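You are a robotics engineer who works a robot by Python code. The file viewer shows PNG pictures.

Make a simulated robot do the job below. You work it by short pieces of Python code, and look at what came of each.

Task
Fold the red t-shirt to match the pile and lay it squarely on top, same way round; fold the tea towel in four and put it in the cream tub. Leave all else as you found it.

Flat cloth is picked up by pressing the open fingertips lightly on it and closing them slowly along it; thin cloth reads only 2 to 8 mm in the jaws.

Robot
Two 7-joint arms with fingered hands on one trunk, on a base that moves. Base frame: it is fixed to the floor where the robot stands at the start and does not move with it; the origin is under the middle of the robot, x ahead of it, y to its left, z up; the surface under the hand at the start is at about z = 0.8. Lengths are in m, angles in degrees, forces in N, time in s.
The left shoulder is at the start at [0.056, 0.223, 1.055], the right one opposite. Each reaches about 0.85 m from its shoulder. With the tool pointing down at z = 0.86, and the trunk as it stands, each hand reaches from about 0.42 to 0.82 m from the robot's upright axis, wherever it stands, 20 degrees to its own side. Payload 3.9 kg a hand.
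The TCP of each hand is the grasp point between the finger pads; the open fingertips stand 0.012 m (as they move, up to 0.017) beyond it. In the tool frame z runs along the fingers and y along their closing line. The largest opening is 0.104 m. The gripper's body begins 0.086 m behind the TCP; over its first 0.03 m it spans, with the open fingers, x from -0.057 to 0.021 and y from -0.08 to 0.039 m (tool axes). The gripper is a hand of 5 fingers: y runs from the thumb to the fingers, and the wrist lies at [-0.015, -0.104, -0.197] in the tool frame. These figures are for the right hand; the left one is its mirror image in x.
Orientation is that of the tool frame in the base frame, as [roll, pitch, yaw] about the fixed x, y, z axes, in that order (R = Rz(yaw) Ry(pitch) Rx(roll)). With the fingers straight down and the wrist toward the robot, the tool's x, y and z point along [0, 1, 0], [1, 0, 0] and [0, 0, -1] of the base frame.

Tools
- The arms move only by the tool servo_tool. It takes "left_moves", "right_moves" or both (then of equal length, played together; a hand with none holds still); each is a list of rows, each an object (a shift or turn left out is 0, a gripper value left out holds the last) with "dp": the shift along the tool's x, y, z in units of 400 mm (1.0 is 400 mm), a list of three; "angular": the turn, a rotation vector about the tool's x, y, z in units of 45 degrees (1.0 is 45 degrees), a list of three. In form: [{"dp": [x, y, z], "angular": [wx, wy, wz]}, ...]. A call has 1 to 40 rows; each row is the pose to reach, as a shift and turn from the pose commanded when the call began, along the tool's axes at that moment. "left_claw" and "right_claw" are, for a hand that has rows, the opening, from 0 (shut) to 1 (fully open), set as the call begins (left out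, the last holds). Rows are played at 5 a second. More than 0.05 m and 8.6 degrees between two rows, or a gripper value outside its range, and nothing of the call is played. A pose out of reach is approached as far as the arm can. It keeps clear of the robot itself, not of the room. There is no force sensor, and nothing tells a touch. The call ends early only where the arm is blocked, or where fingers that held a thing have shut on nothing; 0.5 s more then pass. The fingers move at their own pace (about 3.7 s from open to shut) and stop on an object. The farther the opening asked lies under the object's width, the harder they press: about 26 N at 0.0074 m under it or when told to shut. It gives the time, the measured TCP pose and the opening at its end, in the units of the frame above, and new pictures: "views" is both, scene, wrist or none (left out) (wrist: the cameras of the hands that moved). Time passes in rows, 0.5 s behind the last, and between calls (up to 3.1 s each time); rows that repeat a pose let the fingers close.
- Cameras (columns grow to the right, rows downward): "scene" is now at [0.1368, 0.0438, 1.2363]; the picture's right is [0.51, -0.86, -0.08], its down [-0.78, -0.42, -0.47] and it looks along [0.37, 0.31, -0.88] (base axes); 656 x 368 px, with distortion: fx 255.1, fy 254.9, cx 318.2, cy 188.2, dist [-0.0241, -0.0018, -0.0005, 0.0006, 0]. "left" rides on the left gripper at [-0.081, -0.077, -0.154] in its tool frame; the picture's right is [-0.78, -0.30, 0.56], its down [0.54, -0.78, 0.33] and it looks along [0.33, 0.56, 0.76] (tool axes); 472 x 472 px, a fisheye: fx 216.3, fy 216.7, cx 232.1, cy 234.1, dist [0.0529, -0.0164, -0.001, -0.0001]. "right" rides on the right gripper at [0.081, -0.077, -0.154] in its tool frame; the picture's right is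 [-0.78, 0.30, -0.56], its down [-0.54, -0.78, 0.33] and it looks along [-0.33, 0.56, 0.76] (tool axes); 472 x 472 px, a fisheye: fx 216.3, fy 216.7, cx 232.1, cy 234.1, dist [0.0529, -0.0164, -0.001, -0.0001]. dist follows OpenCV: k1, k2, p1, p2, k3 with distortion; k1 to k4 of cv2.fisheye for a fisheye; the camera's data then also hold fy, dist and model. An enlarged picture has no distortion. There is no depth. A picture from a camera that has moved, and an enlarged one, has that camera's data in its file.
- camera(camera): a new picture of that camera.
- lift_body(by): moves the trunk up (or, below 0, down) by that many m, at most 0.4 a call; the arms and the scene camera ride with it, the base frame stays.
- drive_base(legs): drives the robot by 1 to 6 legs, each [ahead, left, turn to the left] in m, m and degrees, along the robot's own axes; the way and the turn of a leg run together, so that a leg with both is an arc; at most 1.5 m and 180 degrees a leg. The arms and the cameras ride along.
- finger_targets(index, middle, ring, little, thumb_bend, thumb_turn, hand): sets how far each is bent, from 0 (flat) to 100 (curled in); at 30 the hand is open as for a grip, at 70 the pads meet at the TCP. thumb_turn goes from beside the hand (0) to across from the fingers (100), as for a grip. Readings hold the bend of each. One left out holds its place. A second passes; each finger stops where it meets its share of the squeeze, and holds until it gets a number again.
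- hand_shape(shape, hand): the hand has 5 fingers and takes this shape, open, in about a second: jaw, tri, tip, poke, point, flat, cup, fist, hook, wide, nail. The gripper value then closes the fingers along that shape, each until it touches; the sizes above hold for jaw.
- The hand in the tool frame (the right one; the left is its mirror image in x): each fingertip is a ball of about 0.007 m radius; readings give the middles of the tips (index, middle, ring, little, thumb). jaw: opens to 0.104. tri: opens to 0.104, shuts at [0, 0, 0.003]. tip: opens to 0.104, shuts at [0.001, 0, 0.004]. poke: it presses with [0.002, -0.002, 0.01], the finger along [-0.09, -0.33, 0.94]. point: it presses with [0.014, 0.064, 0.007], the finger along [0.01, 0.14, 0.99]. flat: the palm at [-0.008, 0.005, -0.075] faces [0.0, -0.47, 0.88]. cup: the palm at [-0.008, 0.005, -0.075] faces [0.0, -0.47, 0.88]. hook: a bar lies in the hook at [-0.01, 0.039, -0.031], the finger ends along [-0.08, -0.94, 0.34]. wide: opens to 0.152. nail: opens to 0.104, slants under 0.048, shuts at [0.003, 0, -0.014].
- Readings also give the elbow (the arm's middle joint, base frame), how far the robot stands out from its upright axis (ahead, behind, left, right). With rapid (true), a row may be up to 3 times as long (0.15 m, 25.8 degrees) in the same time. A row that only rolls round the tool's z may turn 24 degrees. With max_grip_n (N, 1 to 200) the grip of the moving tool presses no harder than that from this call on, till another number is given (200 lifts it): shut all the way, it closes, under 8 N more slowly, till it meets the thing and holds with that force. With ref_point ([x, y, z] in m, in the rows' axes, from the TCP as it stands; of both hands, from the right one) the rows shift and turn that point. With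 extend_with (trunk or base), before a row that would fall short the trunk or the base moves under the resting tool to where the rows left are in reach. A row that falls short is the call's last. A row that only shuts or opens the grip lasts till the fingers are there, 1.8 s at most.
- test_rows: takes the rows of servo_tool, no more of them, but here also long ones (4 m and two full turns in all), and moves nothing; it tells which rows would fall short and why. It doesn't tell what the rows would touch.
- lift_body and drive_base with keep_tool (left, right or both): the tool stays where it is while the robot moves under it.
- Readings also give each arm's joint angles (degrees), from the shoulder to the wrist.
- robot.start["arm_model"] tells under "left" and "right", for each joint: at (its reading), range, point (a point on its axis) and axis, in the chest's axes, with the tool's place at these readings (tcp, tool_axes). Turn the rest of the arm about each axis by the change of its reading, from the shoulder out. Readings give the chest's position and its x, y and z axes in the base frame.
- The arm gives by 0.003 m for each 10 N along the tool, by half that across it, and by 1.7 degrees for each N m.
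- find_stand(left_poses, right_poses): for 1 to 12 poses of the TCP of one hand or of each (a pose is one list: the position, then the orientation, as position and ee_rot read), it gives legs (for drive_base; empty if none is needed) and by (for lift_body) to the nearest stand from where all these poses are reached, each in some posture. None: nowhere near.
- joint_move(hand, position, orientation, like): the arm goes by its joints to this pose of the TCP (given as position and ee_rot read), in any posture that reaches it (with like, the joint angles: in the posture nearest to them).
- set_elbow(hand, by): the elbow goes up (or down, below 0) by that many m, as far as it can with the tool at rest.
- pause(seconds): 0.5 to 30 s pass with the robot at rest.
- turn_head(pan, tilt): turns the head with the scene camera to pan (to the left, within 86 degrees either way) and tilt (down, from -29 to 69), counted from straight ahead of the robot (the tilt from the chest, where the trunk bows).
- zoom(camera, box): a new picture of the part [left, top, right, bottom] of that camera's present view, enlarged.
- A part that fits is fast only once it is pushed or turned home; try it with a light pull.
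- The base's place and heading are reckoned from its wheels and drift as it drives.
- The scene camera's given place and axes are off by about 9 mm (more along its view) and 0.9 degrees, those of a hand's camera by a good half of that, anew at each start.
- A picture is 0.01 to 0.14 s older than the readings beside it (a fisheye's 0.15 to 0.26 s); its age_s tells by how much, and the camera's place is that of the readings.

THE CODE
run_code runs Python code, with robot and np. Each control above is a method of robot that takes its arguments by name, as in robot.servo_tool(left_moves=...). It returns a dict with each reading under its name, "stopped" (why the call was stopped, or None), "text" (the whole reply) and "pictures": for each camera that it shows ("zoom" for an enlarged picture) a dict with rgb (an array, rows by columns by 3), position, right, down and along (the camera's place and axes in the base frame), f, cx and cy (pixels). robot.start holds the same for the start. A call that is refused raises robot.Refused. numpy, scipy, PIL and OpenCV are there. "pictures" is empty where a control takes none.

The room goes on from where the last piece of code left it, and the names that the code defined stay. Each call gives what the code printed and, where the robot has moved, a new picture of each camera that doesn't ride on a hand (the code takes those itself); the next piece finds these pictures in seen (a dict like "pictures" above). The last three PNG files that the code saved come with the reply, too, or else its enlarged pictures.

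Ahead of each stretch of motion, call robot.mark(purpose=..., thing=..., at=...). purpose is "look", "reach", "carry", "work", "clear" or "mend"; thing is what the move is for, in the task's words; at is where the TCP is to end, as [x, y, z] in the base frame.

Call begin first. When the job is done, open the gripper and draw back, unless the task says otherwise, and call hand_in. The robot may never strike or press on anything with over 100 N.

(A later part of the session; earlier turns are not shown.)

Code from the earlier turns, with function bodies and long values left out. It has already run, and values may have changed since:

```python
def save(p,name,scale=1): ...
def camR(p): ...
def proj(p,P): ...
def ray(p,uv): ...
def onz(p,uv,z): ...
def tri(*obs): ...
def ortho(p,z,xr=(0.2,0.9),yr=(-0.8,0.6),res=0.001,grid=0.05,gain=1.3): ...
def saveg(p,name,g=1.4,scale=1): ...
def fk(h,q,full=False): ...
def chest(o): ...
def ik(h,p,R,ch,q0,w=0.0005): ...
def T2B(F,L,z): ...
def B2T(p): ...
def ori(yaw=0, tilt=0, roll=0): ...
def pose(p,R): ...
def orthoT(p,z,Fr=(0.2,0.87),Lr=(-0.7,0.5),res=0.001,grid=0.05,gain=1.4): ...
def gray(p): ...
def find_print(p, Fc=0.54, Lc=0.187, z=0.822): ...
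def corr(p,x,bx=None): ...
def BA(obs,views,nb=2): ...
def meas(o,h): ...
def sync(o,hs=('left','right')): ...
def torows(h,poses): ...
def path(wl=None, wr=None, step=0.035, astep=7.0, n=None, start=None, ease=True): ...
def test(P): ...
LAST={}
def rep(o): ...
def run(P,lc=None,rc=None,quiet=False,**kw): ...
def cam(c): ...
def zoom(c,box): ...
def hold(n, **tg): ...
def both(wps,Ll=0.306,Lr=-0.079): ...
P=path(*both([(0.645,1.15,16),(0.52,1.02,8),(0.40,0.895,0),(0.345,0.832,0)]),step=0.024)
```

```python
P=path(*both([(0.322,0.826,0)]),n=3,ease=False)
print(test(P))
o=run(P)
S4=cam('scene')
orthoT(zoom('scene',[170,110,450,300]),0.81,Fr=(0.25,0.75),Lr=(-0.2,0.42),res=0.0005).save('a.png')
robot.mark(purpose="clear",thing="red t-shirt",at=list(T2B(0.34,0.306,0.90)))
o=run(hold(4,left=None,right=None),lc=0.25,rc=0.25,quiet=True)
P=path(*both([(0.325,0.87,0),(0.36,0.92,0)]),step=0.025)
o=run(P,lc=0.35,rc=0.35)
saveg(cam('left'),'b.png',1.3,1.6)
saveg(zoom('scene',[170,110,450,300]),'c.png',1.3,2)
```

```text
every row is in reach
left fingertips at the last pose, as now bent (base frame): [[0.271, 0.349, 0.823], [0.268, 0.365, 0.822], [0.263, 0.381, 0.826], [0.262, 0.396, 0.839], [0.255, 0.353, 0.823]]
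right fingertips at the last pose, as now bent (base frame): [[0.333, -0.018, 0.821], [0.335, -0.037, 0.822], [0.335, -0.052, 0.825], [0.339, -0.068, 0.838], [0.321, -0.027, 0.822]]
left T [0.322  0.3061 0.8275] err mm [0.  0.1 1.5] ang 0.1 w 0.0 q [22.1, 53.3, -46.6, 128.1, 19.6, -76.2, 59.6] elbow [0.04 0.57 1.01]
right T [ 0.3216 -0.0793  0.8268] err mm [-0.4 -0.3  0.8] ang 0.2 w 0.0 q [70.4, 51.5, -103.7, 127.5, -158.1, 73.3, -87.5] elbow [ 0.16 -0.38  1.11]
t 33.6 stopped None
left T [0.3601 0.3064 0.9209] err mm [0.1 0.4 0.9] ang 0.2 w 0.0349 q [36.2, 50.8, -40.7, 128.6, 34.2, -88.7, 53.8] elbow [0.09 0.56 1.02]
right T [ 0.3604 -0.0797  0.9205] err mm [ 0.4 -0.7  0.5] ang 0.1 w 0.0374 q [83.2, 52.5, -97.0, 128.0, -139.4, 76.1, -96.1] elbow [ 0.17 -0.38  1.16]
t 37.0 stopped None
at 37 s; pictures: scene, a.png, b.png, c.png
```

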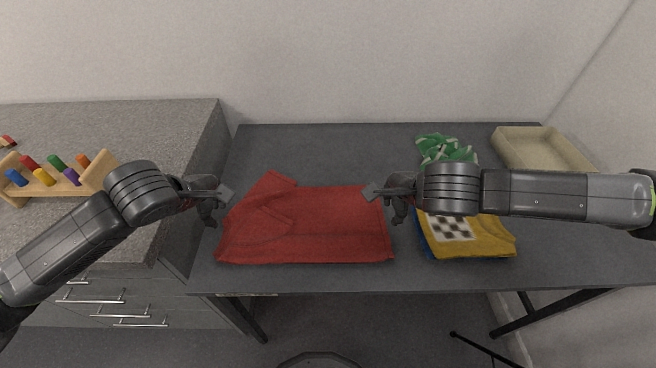

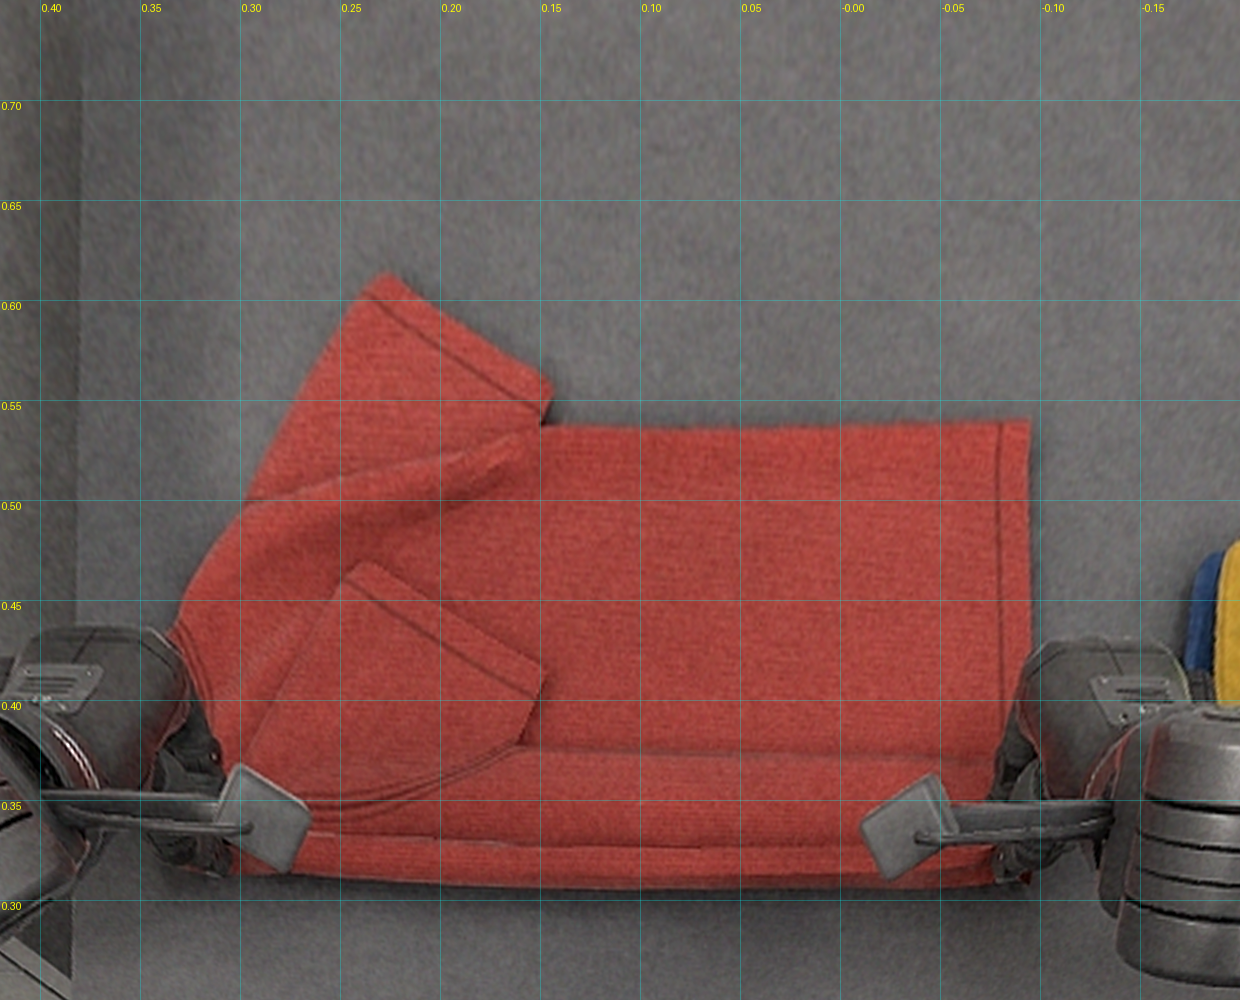

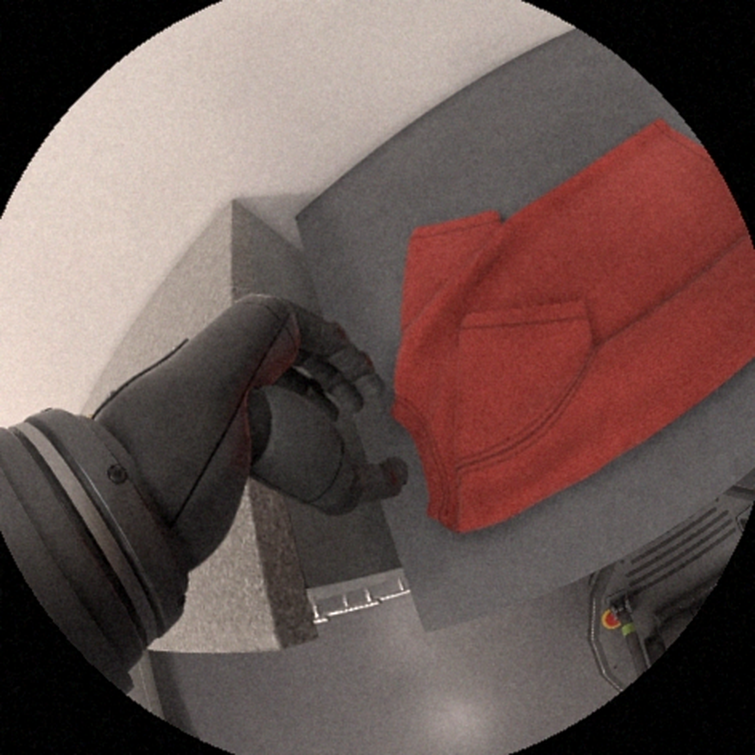

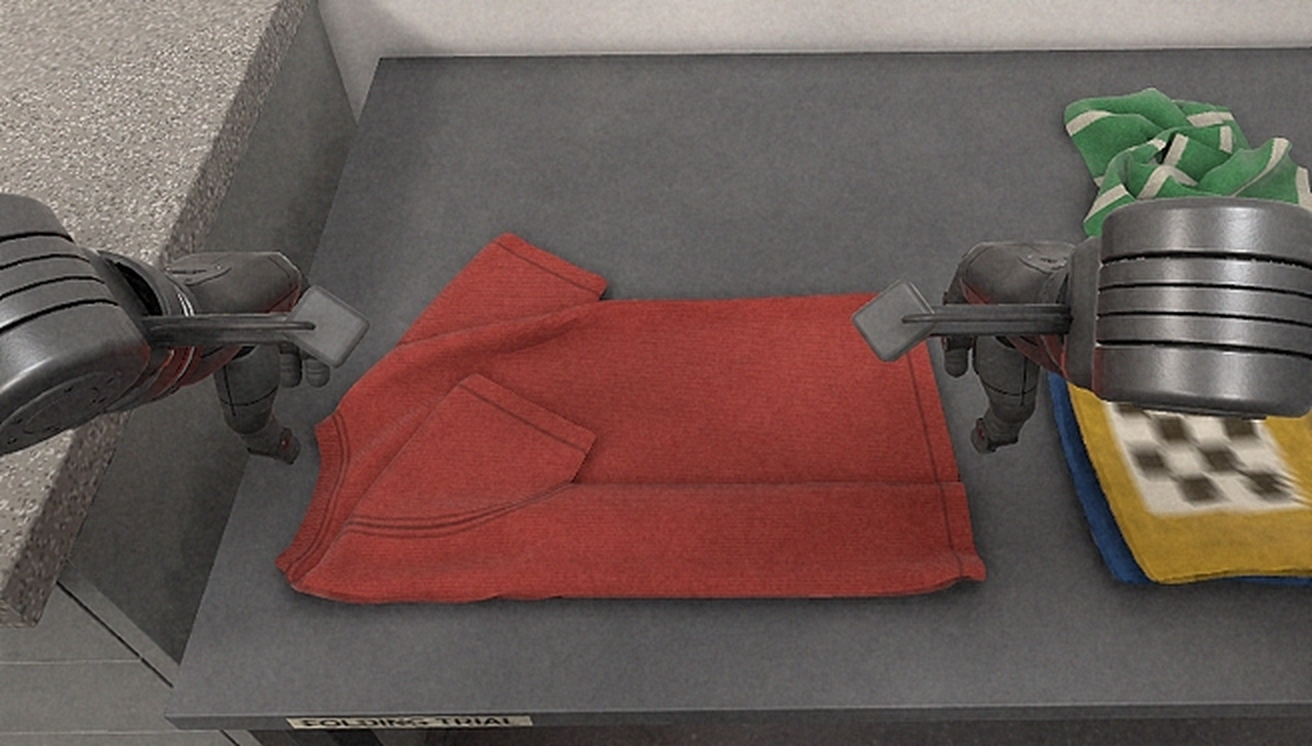

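```python
orthoT(zoom('scene',[190,140,420,290]),0.81,Fr=(0.25,0.70),Lr=(-0.15,0.40),res=0.0005).save('a.png')
orthoT(cam('left'),0.81,Fr=(0.25,0.70),Lr=(-0.15,0.40),res=0.0005).save('b.png')
orthoT(cam('right'),0.81,Fr=(0.25,0.70),Lr=(-0.15,0.40),res=0.0005).save('c.png')
```

```text
at 37 s; pictures: a.png, b.png, c.png
```

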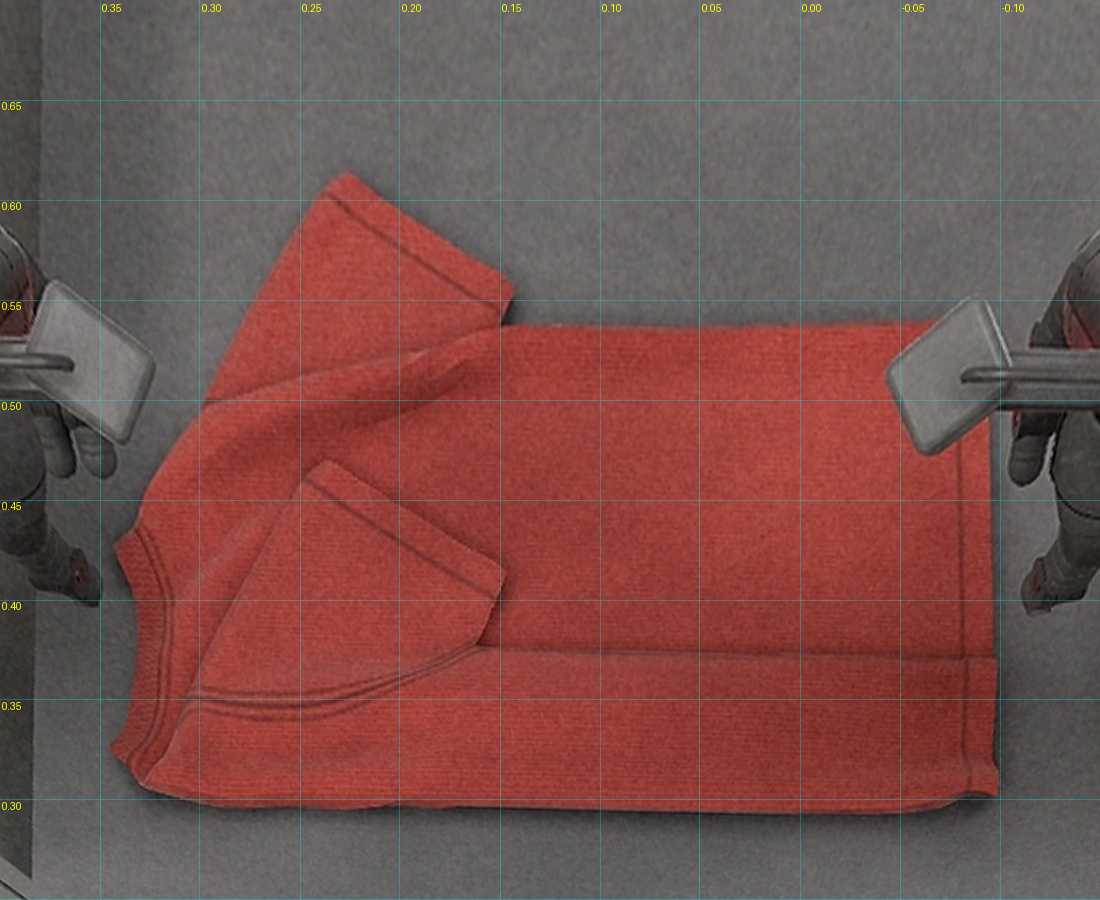

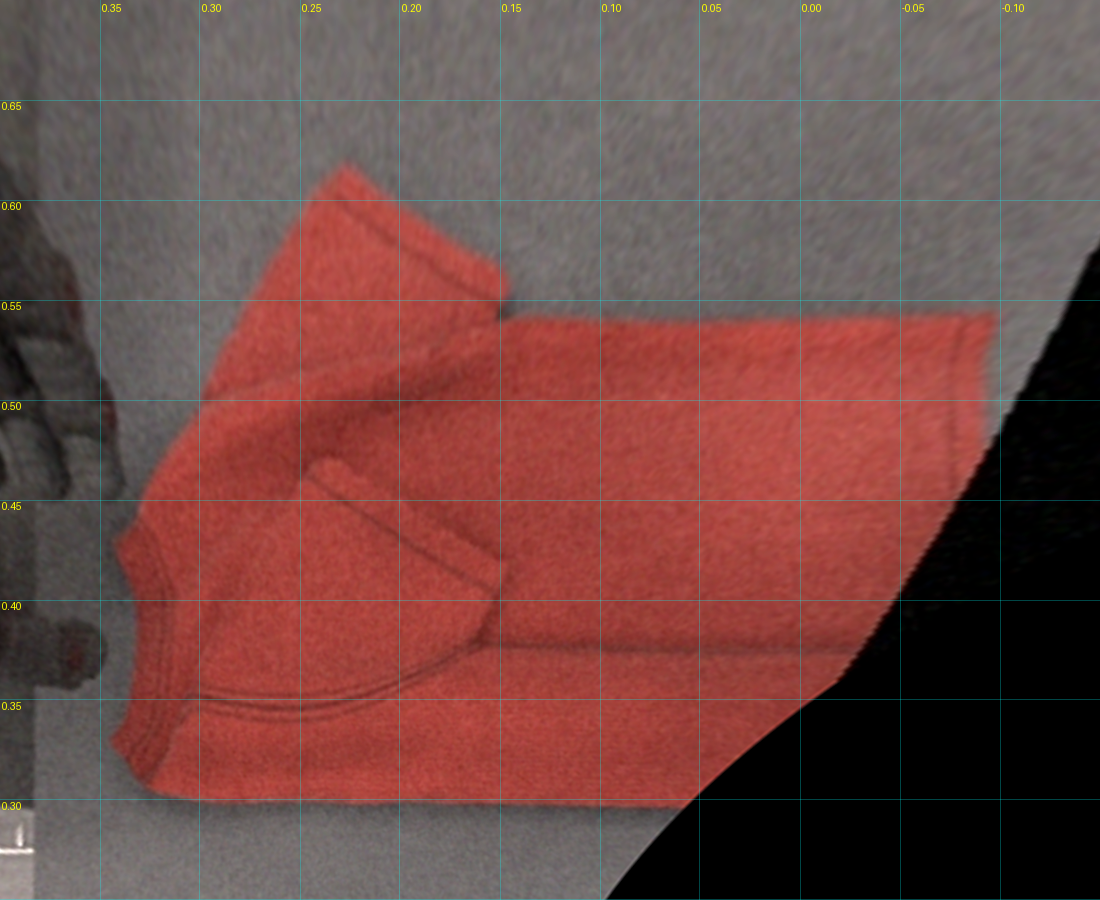

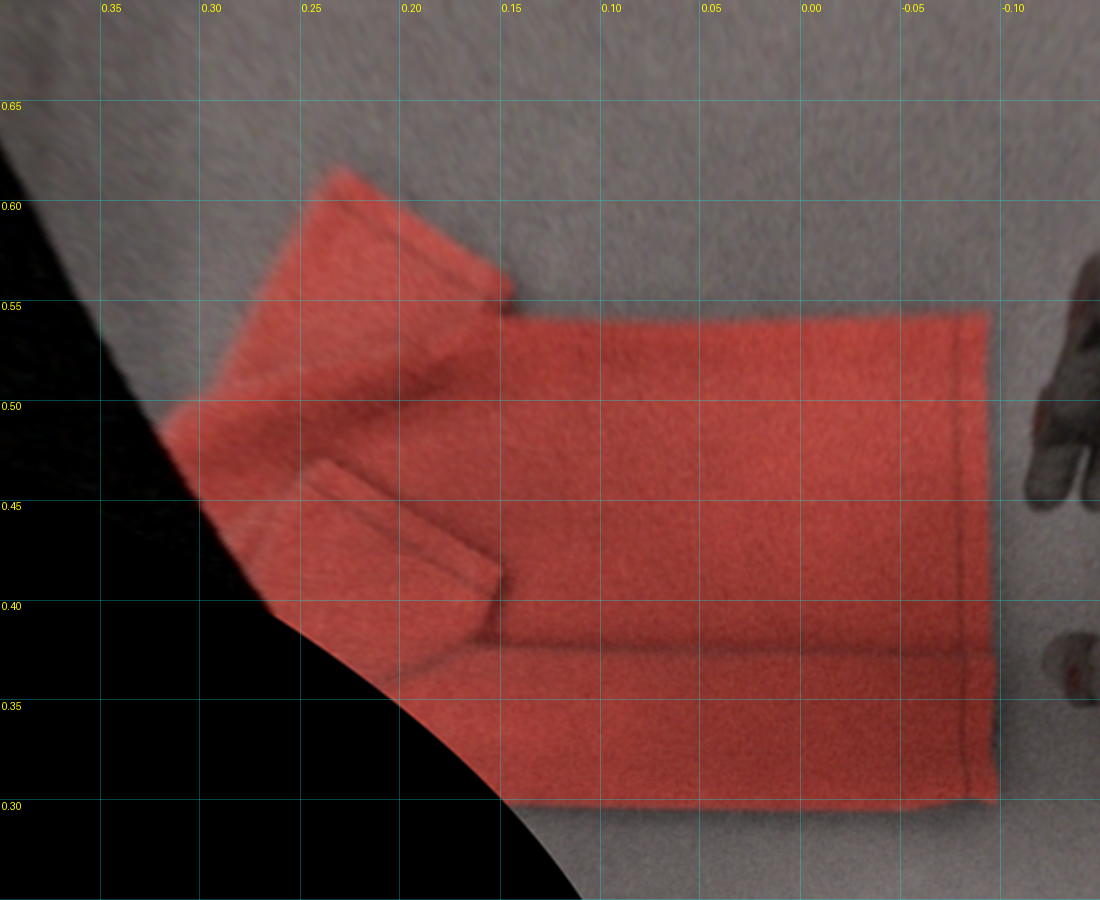

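```python
Pa=path([((0.53,0.24,0.90),ori()),((0.581,0.227,0.845),ori()),((0.582,0.227,0.8115),ori())],
        [((0.48,-0.077,0.89),ori()),((0.520,-0.076,0.845),ori()),((0.521,-0.076,0.8125),ori())],step=0.025)
wl=[((0.582,0.227,0.8115),ori()),((0.59,0.232,0.86),ori(0,8)),((0.54,0.234,0.92),ori(0,22)),((0.468,0.234,0.94),ori(0,32)),((0.39,0.234,0.90),ori(0,35)),((0.345,0.234,0.84),ori(0,35))]
wr=[((0.521,-0.076,0.8125),ori()),((0.51,-0.077,0.835),ori(0,8)),((0.493,-0.077,0.857),ori(0,22)),((0.468,-0.077,0.862),ori(0,32)),((0.445,-0.077,0.85),ori(0,35)),((0.432,-0.077,0.835),ori(0,35))]
Q=path(wl,wr,step=0.045)
print(test(Q))
robot.mark(purpose="reach",thing="red t-shirt: far sleeve and hem corner",at=list(T2B(0.582,0.227,0.812)))
o=run(Pa,lc=0.28,rc=0.22)
print(o['left_fingertips'],o['right_fingertips'])
saveg(zoom('left',[160,180,330,350]),'a.png',1.7,1.6);saveg(zoom('right',[140,180,310,350]),'b.png',1.7,1.6)
saveg(zoom('scene',[190,120,420,290]),'c.png',1.4,2)
```

```text
right hand would fall short: row 15, 16, 17, 18, 19, 20, 21, 22, 23, 24, 25 (row 15: joint 5 at its end (1 is at the shoulder); short by 0.008 m and 5.0 degrees; another posture of the arm reaches the last pose; with extend_with the robot looks for a place from which the rows are in reach)
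left fingertips at the last pose, as now bent (base frame): [[0.325, 0.285, 0.852], [0.322, 0.302, 0.852], [0.319, 0.319, 0.855], [0.31, 0.332, 0.867], [0.282, 0.284, 0.823]]
right fingertips at the last pose, as now bent (base frame): [[0.46, 0.004, 0.847], [0.463, -0.013, 0.847], [0.464, -0.03, 0.851], [0.46, -0.045, 0.862], [0.419, -0.009, 0.818]]
left T [0.5825 0.2265 0.8132] err mm [ 0.5 -0.5  1.7] ang 0.1 w 0.0284 q [53.4, 16.8, -50.8, 63.5, 25.0, -62.5, 37.2] elbow [0.21 0.39 1.01]
right T [ 0.521  -0.0771  0.8136] err mm [ 0.  -1.1  1.1] ang 0.2 w 0.0227 q [75.6, 34.7, -98.9, 83.6, -138.5, 52.2, -109.7] elbow [ 0.22 -0.3   1.12]
t 40.5 stopped None
[[-0.0051, 0.0213, 0.0034], [0.011, 0.0222, 0.003], [0.0277, 0.0223, 0.0012], [0.0419, 0.0251, -0.0118], [-0.0003, -0.023, 0.0027]] [[0.0069, 0.0178, 0.0043], [-0.0103, 0.0185, 0.0042], [-0.0287, 0.0196, -0.0002], [-0.0434, 0.0215, -0.0123], [-0.0004, -0.0196, 0.0033]]
at 41 s; pictures: scene, a.png, b.png, c.png
```

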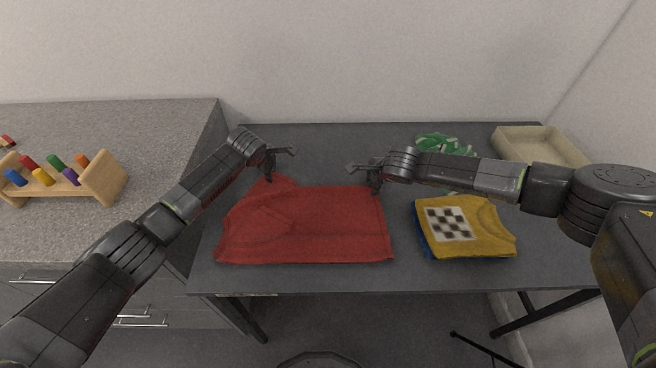

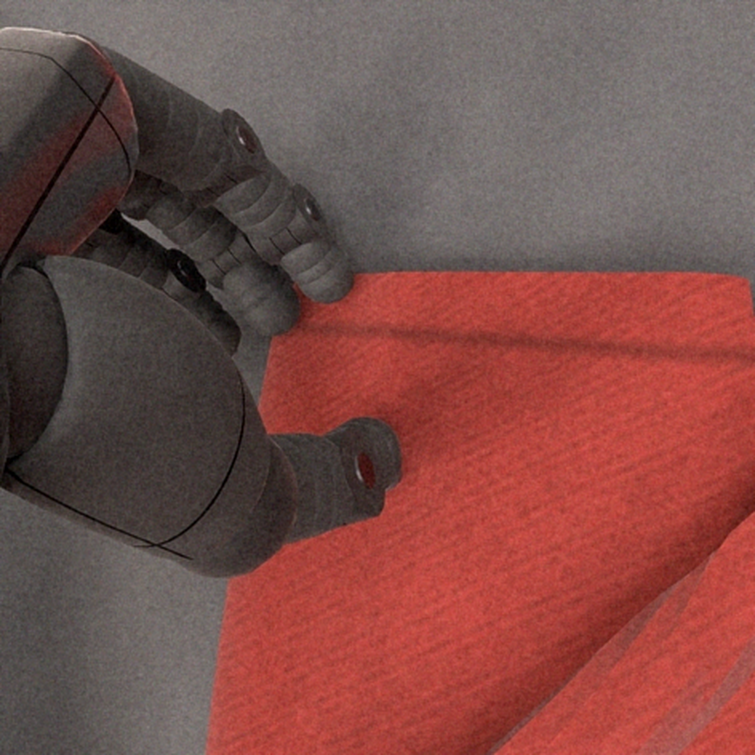

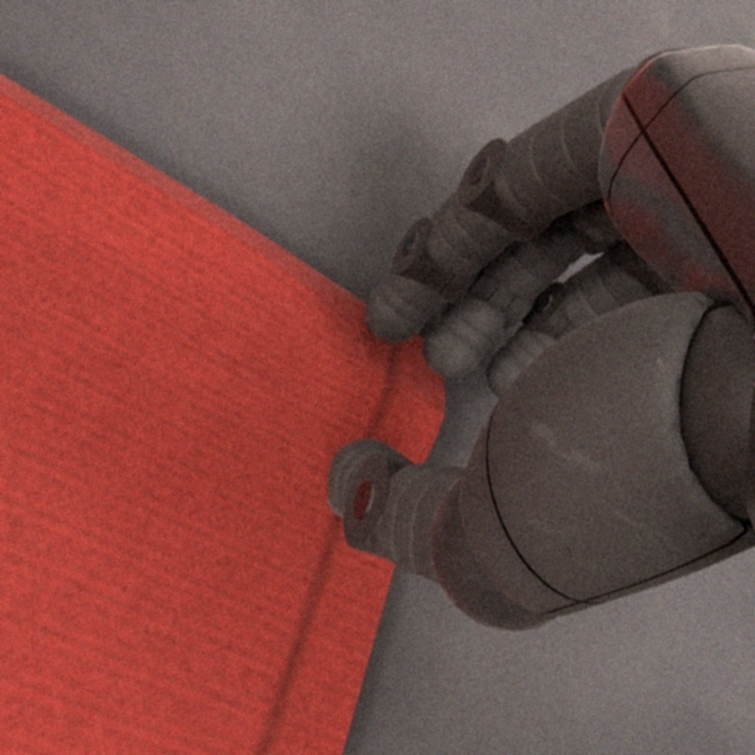

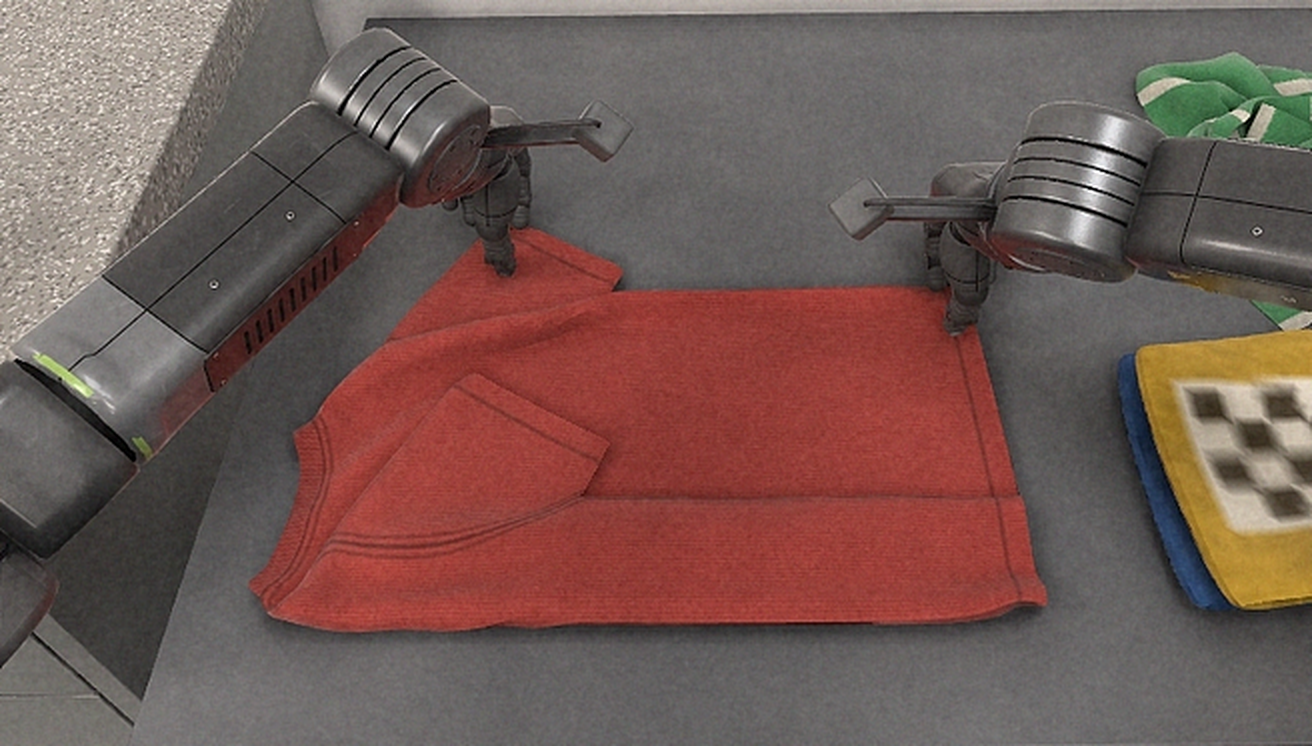

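```python
def fold2(tr,yr=0,roll=0):
    wl=[((0.60,0.232,0.845),ori(0,6)),((0.555,0.234,0.912),ori(0,20)),((0.468,0.234,0.94),ori(0,30)),((0.39,0.234,0.90),ori(0,35)),((0.345,0.234,0.84),ori(0,35))]
    wr=[((0.512,-0.077,0.83),ori(yr*.2,tr*.2,roll*.2)),((0.495,-0.077,0.855),ori(yr*.6,tr*.6,roll*.6)),((0.468,-0.077,0.862),ori(yr*.9,tr*.9,roll*.9)),((0.445,-0.077,0.85),ori(yr,tr,roll)),((0.43,-0.077,0.832),ori(yr,tr,roll))]
    return path(wl,wr,step=0.022)
for a in [(35,0,0),(25,0,0),(20,0,0),(30,0,15),(30,0,-15),(30,-15,0),(30,15,0)]:
    print(a,test(fold2(*a)).split('\n')[0][:200])
```

```text
(35, 0, 0) right hand would fall short: row 6, 7, 8, 9, 10, 11, 12, 13, 14, 15, 16, 17, 18, 19, 20, 21 (row 6: joint 5 at its end (1 is at the shoulder); short by 0.006 m and 3.0 degrees; another posture of the 
(25, 0, 0) right hand would fall short: row 8, 9, 10, 11, 12, 13, 14, 15, 16, 17, 18, 19, 20, 21 (row 8: joint 5 at its end (1 is at the shoulder); short by 0.004 m and 1.0 degrees; another posture of the arm re
(20, 0, 0) right hand would fall short: row 10, 11, 12, 13, 14, 15, 16, 17, 18, 19, 20, 21 (row 10: joint 5 at its end (1 is at the shoulder); short by 0.003 m and 1.0 degrees; another posture of the arm reaches
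(30, 0, 15) right hand would fall short: row 7, 8, 9, 10, 11, 12, 13, 14, 15, 16, 17, 18, 19, 20, 21 (row 7: joint 5 at its end (1 is at the shoulder); short by 0.006 m and 4.0 degrees; another posture of the arm
(30, 0, -15) right hand would fall short: row 10, 11, 12, 13, 14, 15, 16, 17, 18, 19, 20, 21 (row 10: joint 3, 5 at its end (1 is at the shoulder); short by 0.007 m and 3.0 degrees; another posture of the arm reac
(30, -15, 0) right hand would fall short: row 17, 18, 19, 20, 21 (row 17: joint 3, 5 at its end (1 is at the shoulder); short by 0.007 m and 1.0 degrees; another posture of the arm reaches the last pose; with exte
(30, 15, 0) right hand would fall short: row 7, 8, 9, 10, 11, 12, 13, 14, 15, 16, 17, 18, 19, 20, 21 (row 7: joint 5 at its end (1 is at the shoulder); short by 0.005 m and 3.0 degrees; another posture of the arm
at 41 s; pictures: scene
```

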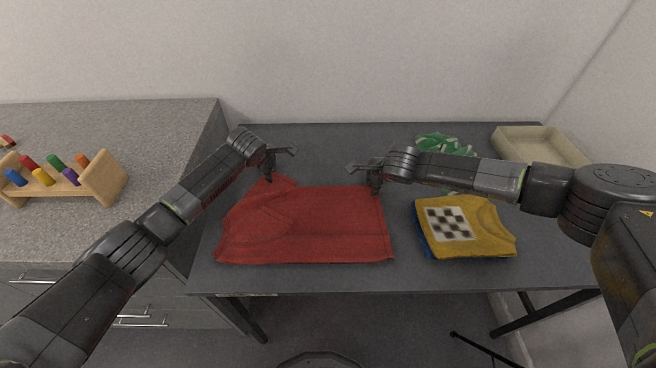

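```python
ch=chest(o)
qr=np.array(o['right_joint angles']);ql=np.array(o['left_joint angles'])
qf=qr.copy();qf[4]+=180;qf[5]*=-1;qf[6]+=180
for nm,q0 in (('now',qr),('flip',qf)):
    q=q0
    for p,R in [((0.43,-0.077,0.832),ori(0,30)),((0.315,-0.08,0.815),ori(40)),((0.315,-0.08,0.815),ori(75)),((0.315,0.12,1.0),ori(75)),((0.315,0.32,0.84),ori(75)),((0.315,0.32,0.84),ori(60,-15)),((0.315,0.13,1.07),ori(75)),((0.45,0.13,1.07),ori(75)),((0.45,-0.08,0.83),ori(75))]:
        q,e,a=ik('right',T2B(*p),R,ch,q);print(nm,p,q.round(0),round(e*1000),round(a))
q=ql
for p,R in [((0.45,-0.08,0.815),ori(-75)),((0.45,-0.08,0.815),ori(-60)),((0.45,0.12,1.0),ori(-75)),((0.45,0.32,0.84),ori(-75)),((0.315,0.32,0.84),ori(-75)),((0.315,-0.08,0.815),ori(-75))]:
    q,e,a=ik('left',T2B(*p),R,ch,q);print('left',p,q.round(0),round(e*1000),round(a))
for a in [(25,-20,0),(28,-25,0),(22,-12,0),(16,0,0)]:
    print(a,test(fold2(*a)).split('\n')[0][:200])
```

```text
now (0.43, -0.077, 0.832) [ 100.   17. -147.  113. -164.   78.  -41.] 15 11
now (0.315, -0.08, 0.815) [  73.   60. -106.  122. -144.   38. -135.] 0 0
now (0.315, -0.08, 0.815) [ 105.   45. -147.  114. -115.    7. -172.] 7 5
now (0.315, 0.12, 1.0) [  95.   30.  -93.  114.  -95.   51. -169.] 0 0
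now (0.315, 0.32, 0.84) [  81.   -8. -108.   77. -109.   37. -159.] 0 0
now (0.315, 0.32, 0.84) [  78.  -16. -100.   66. -110.   59. -152.] 0 0
now (0.315, 0.13, 1.07) [  96.   28.  -81.  111.  -89.   62. -169.] 0 0
now (0.45, 0.13, 1.07) [ 102.   22.  -93.   93.  -90.   53. -172.] 19 12
now (0.45, -0.08, 0.83) [ 106.   33. -147.   97. -106.    1. -172.] 19 15
flip (0.43, -0.077, 0.832) [ 41.  47. -78. 114. -20. -65.  90.] 0 0
flip (0.315, -0.08, 0.815) [ 38.  59. -64. 122.  42. -50.  24.] 0 0
flip (0.315, -0.08, 0.815) [ 40.  56. -59. 110.  80. -54. -35.] 0 0
flip (0.315, 0.12, 1.0) [ 82.  29. -78. 114.  80. -63.   9.] 0 0
flip (0.315, 0.32, 0.84) [ 63.  -6. -85.  77.  55. -55.   8.] 0 0
flip (0.315, 0.32, 0.84) [ 69. -16. -88.  66.  58. -68.  24.] 0 0
flip (0.315, 0.13, 1.07) [ 93.  27. -78. 111.  89. -65.  11.] 0 0
flip (0.45, 0.13, 1.07) [ 90.  18. -74.  79.  95. -69. -16.] 0 0
flip (0.45, -0.08, 0.83) [ 54.  39. -59.  79.  89. -63. -50.] 0 0
left (0.45, -0.08, 0.815) [ 65.  -6. -78.  49.  77. -50. -28.] 0 0
left (0.45, -0.08, 0.815) [ 64.  -4. -80.  58.  61. -48.   1.] 0 0
left (0.45, 0.12, 1.0) [ 79.  29. -71.  86.  92. -67. -23.] 0 0
left (0.45, 0.32, 0.84) [ 53.  45. -55.  77.  94. -67. -58.] 0 0
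left (0.315, 0.32, 0.84) [ 35.  63. -50. 109.  90. -57. -45.] 0 0
left (0.315, -0.08, 0.815) [ 57.   5. -81.  87.  52. -56.   5.] 0 0
(25, -20, 0) every row is in reach
(28, -25, 0) every row is in reach
(22, -12, 0) every row is in reach
(16, 0, 0) right hand would fall short: row 14, 15, 16, 17, 18, 19, 20, 21 (row 14: joint 5 at its end (1 is at the shoulder); short by 0.004 m and 0.0 degrees; another posture of the arm reaches the last pose;
at 41 s; pictures: scene
```

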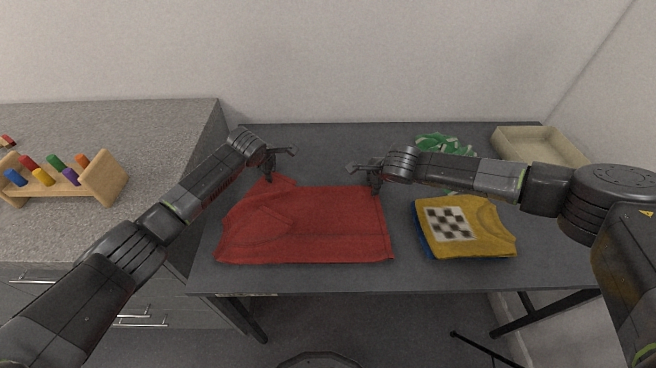

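```python
P={'left':[(T2B(0.582+0.001*min(i,5),0.227,0.8112),ori()) for i in range(1,8)],
   'right':[(T2B(0.521-0.0022*min(i,4),-0.076,0.8112),ori()) for i in range(1,8)]}
o=run(P,lc=0,rc=0)
saveg(zoom('left',[160,180,330,350]),'a.png',1.7,1.3);saveg(zoom('right',[140,180,310,350]),'b.png',1.7,1.3)
saveg(zoom('scene',[190,120,420,290]),'c.png',1.4,2)
```

```text
left T [0.5878 0.2267 0.8132] err mm [ 0.8 -0.3  2. ] ang 0.2 w 0.0 q [54.1, 16.0, -50.7, 61.3, 25.3, -61.7, 36.4] elbow [0.22 0.39 1.01]
right T [ 0.5129 -0.0767  0.814 ] err mm [ 0.7 -0.7  2.8] ang 0.1 w 0.0 q [75.4, 35.5, -98.9, 85.7, -139.5, 53.1, -108.6] elbow [ 0.22 -0.31  1.11]
t 42.4 stopped None
at 43 s; pictures: scene, a.png, b.png, c.png
```

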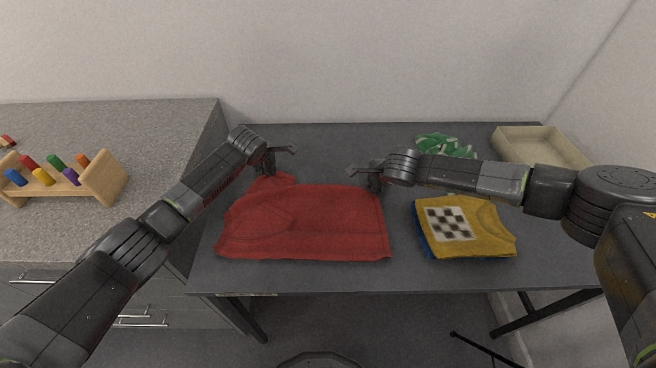

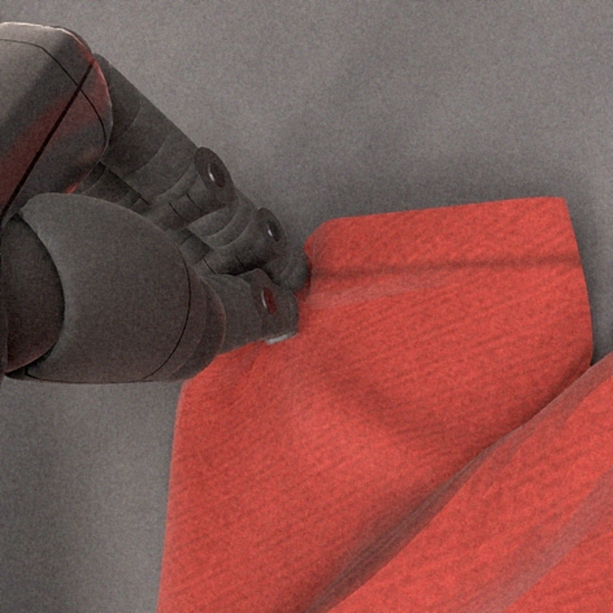

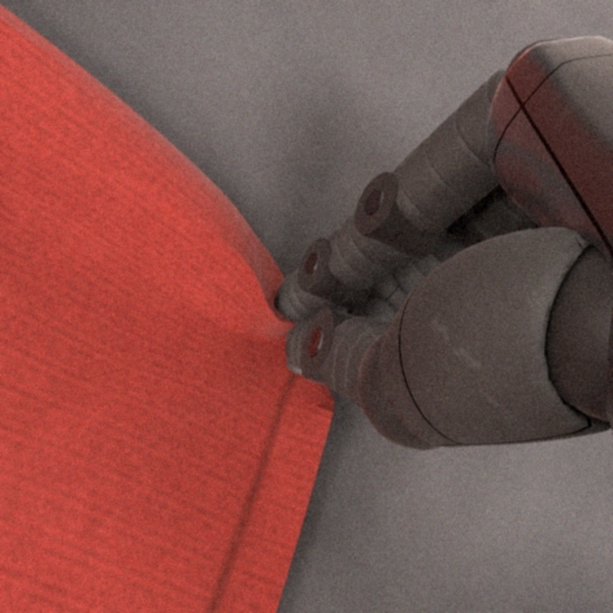

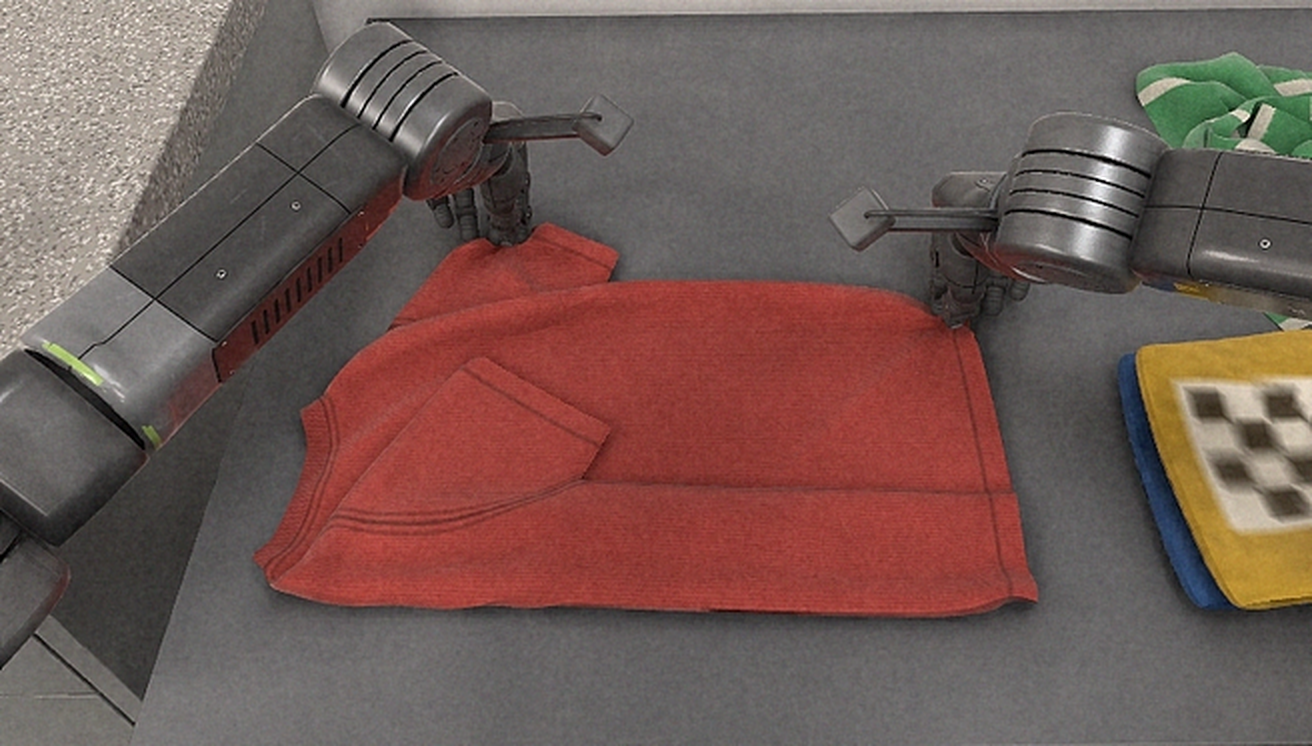

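```python
robot.mark(purpose="work",thing="red t-shirt: fold second side",at=list(T2B(0.355,0.234,0.84)))
wl=[((0.585,0.23,0.85),ori(0,5)),((0.55,0.234,0.912),ori(0,15)),((0.485,0.234,0.95),ori(0,26))]
wr=[((0.508,-0.077,0.828),ori(-2,4)),((0.495,-0.077,0.848),ori(-6,12)),((0.474,-0.077,0.858),ori(-10,19))]
P=path(wl,wr,step=0.022);print(test(P).split('\n')[0])
o=run(P)
saveg(cam('left'),'a.png',1.5,1.6);saveg(cam('right'),'b.png',1.5,1.6)
saveg(zoom('scene',[190,120,420,290]),'c.png',1.4,2)
```

```text
every row is in reach
left T [0.4856 0.2339 0.9507] err mm [ 0.6 -0.1  0.7] ang 0.3 w 0.0 q [41.2, 34.9, -49.4, 115.3, 2.2, -74.4, 57.3] elbow [0.14 0.49 0.99]
right T [ 0.4749 -0.0778  0.8581] err mm [ 0.9 -0.8  0.1] ang 0.3 w 0.0 q [92.1, 33.7, -126.5, 107.4, -164.0, 69.3, -61.3] elbow [ 0.24 -0.3   1.19]
t 46.3 stopped None
at 46 s; pictures: scene, a.png, b.png, c.png
```

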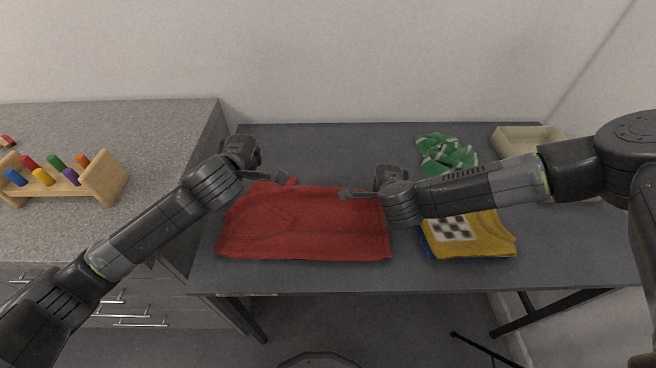

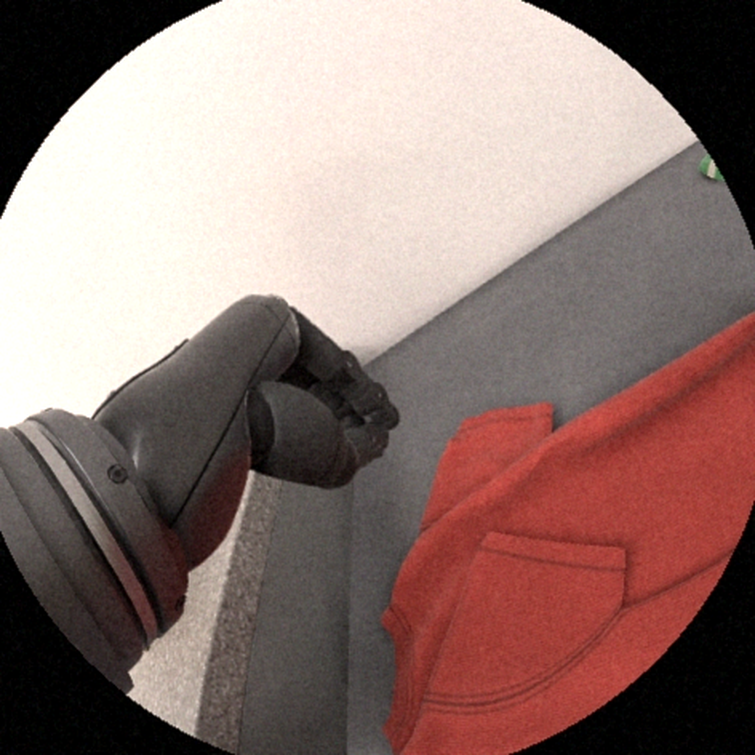

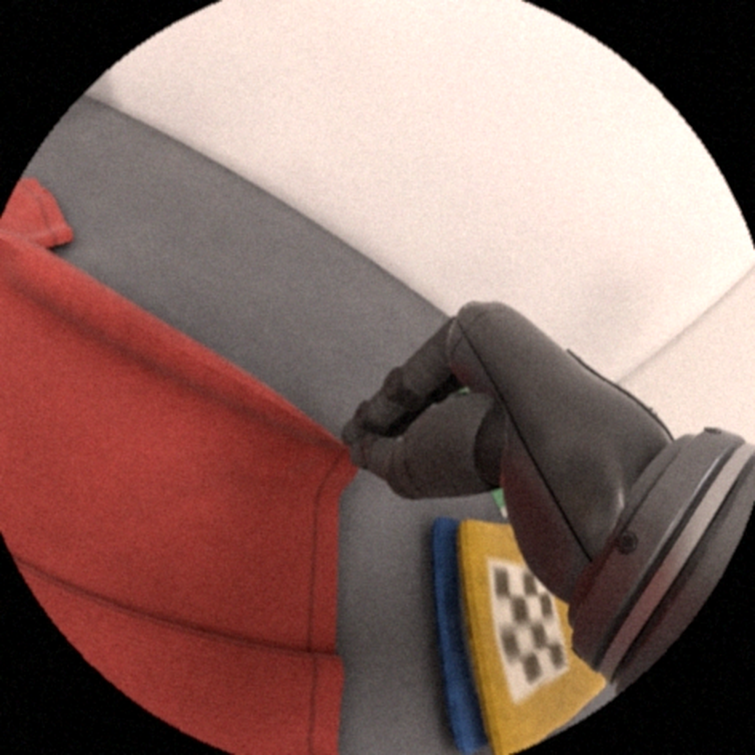

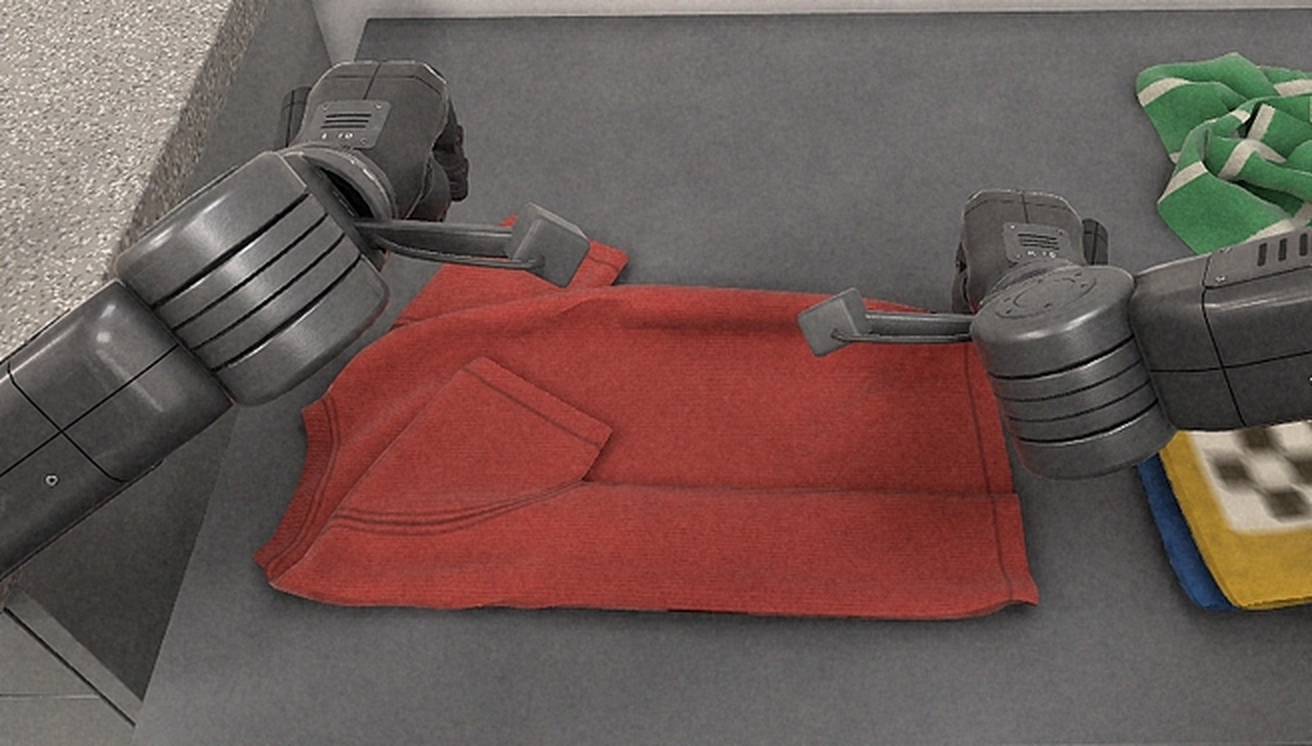

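```python
print(LAST['o']['left_fingertips'])
orthoT(cam('left'),0.808,Fr=(0.28,0.70),Lr=(0.05,0.40),res=0.0005).save('a.png')
saveg(zoom('left',[220,210,400,400]),'b.png',1.6,1.8)
```

```text
[[-0.0068, 0.0038, 0.0031], [0.012, 0.0039, 0.0038], [0.028, 0.0042, 0.0008], [0.0429, 0.0054, -0.013], [0.0014, -0.0019, 0.0016]]
at 46 s; pictures: a.png, b.png
```

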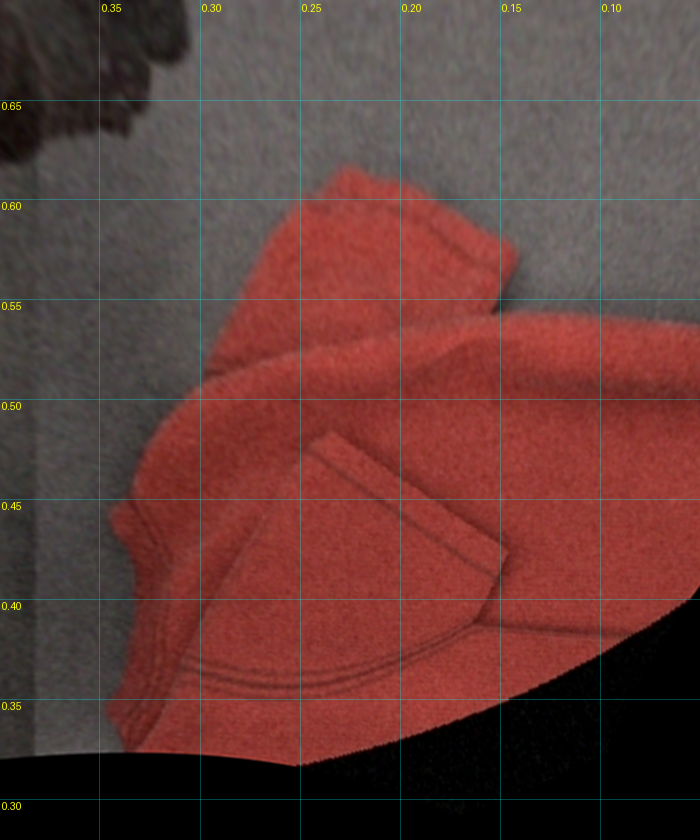

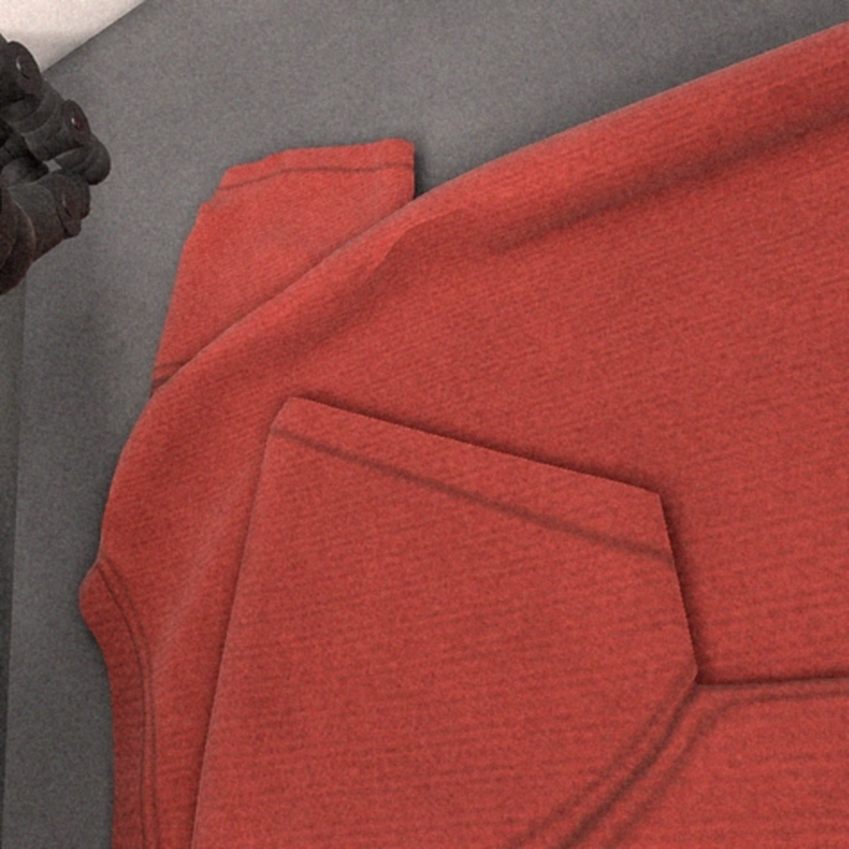

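```python
def tips(o,h):
    t=np.array(o[h+'_fingertips']); return f"{h} gap index {t[0,1]-t[4,1]:.4f} middle {t[1,1]-t[4,1]:.4f} z {t[[0,1,2,4],2]}"
robot.mark(purpose="mend",thing="red t-shirt: far sleeve",at=list(T2B(0.57,0.228,0.812)))
P=path([((0.555,0.229,0.885),ori(0,4)),((0.570,0.228,0.845),ori()),((0.570,0.228,0.8105),ori())],None,step=0.022)
o=run(P,lc=0.40);print(tips(o,'left'))
saveg(zoom('left',[160,180,330,350]),'a.png',1.7,1.3)
P={'left':[(T2B(0.570-0.0022*min(i,7),0.228,0.8105),ori()) for i in range(1,10)]}
o=run(P,lc=0);print(tips(o,'left'),tips(o,'right'))
saveg(zoom('left',[160,180,330,350]),'b.png',1.7,1.3)
saveg(zoom('scene',[190,120,420,290]),'c.png',1.4,2)
```

```text
left T [0.5712 0.2275 0.8131] err mm [ 1.2 -0.5  2.6] ang 0.2 w 0.041 q [52.3, 18.7, -51.9, 67.5, 24.8, -63.7, 39.4] elbow [0.21 0.4  1.  ]
right T [ 0.4743 -0.0782  0.8583] err mm [ 0.3 -1.2  0.3] ang 0.3 w 0.0 q [92.1, 33.8, -126.4, 107.6, -164.0, 69.4, -61.4] elbow [ 0.24 -0.3   1.19]
t 49.1 stopped None
left gap index 0.0567 middle 0.0564 z [0.0042 0.0037 0.     0.0026]
left T [0.5562 0.2278 0.8133] err mm [ 1.6 -0.2  2.8] ang 0.2 w 0.0 q [50.4, 20.5, -51.8, 72.5, 23.9, -65.6, 41.1] elbow [0.2  0.41 1.  ]
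right T [ 0.4742 -0.078   0.8581] err mm [ 0.2 -1.   0.1] ang 0.3 w 0.0 q [92.1, 33.8, -126.4, 107.5, -164.0, 69.4, -61.4] elbow [ 0.24 -0.3   1.19]
t 51.5 stopped None
left gap index 0.0138 middle 0.0115 z [0.0031 0.0041 0.0014 0.0034] right gap index 0.0058 middle 0.0081 z [ 0.0046  0.0054 -0.0004  0.0029]
at 52 s; pictures: scene, a.png, b.png, c.png
```

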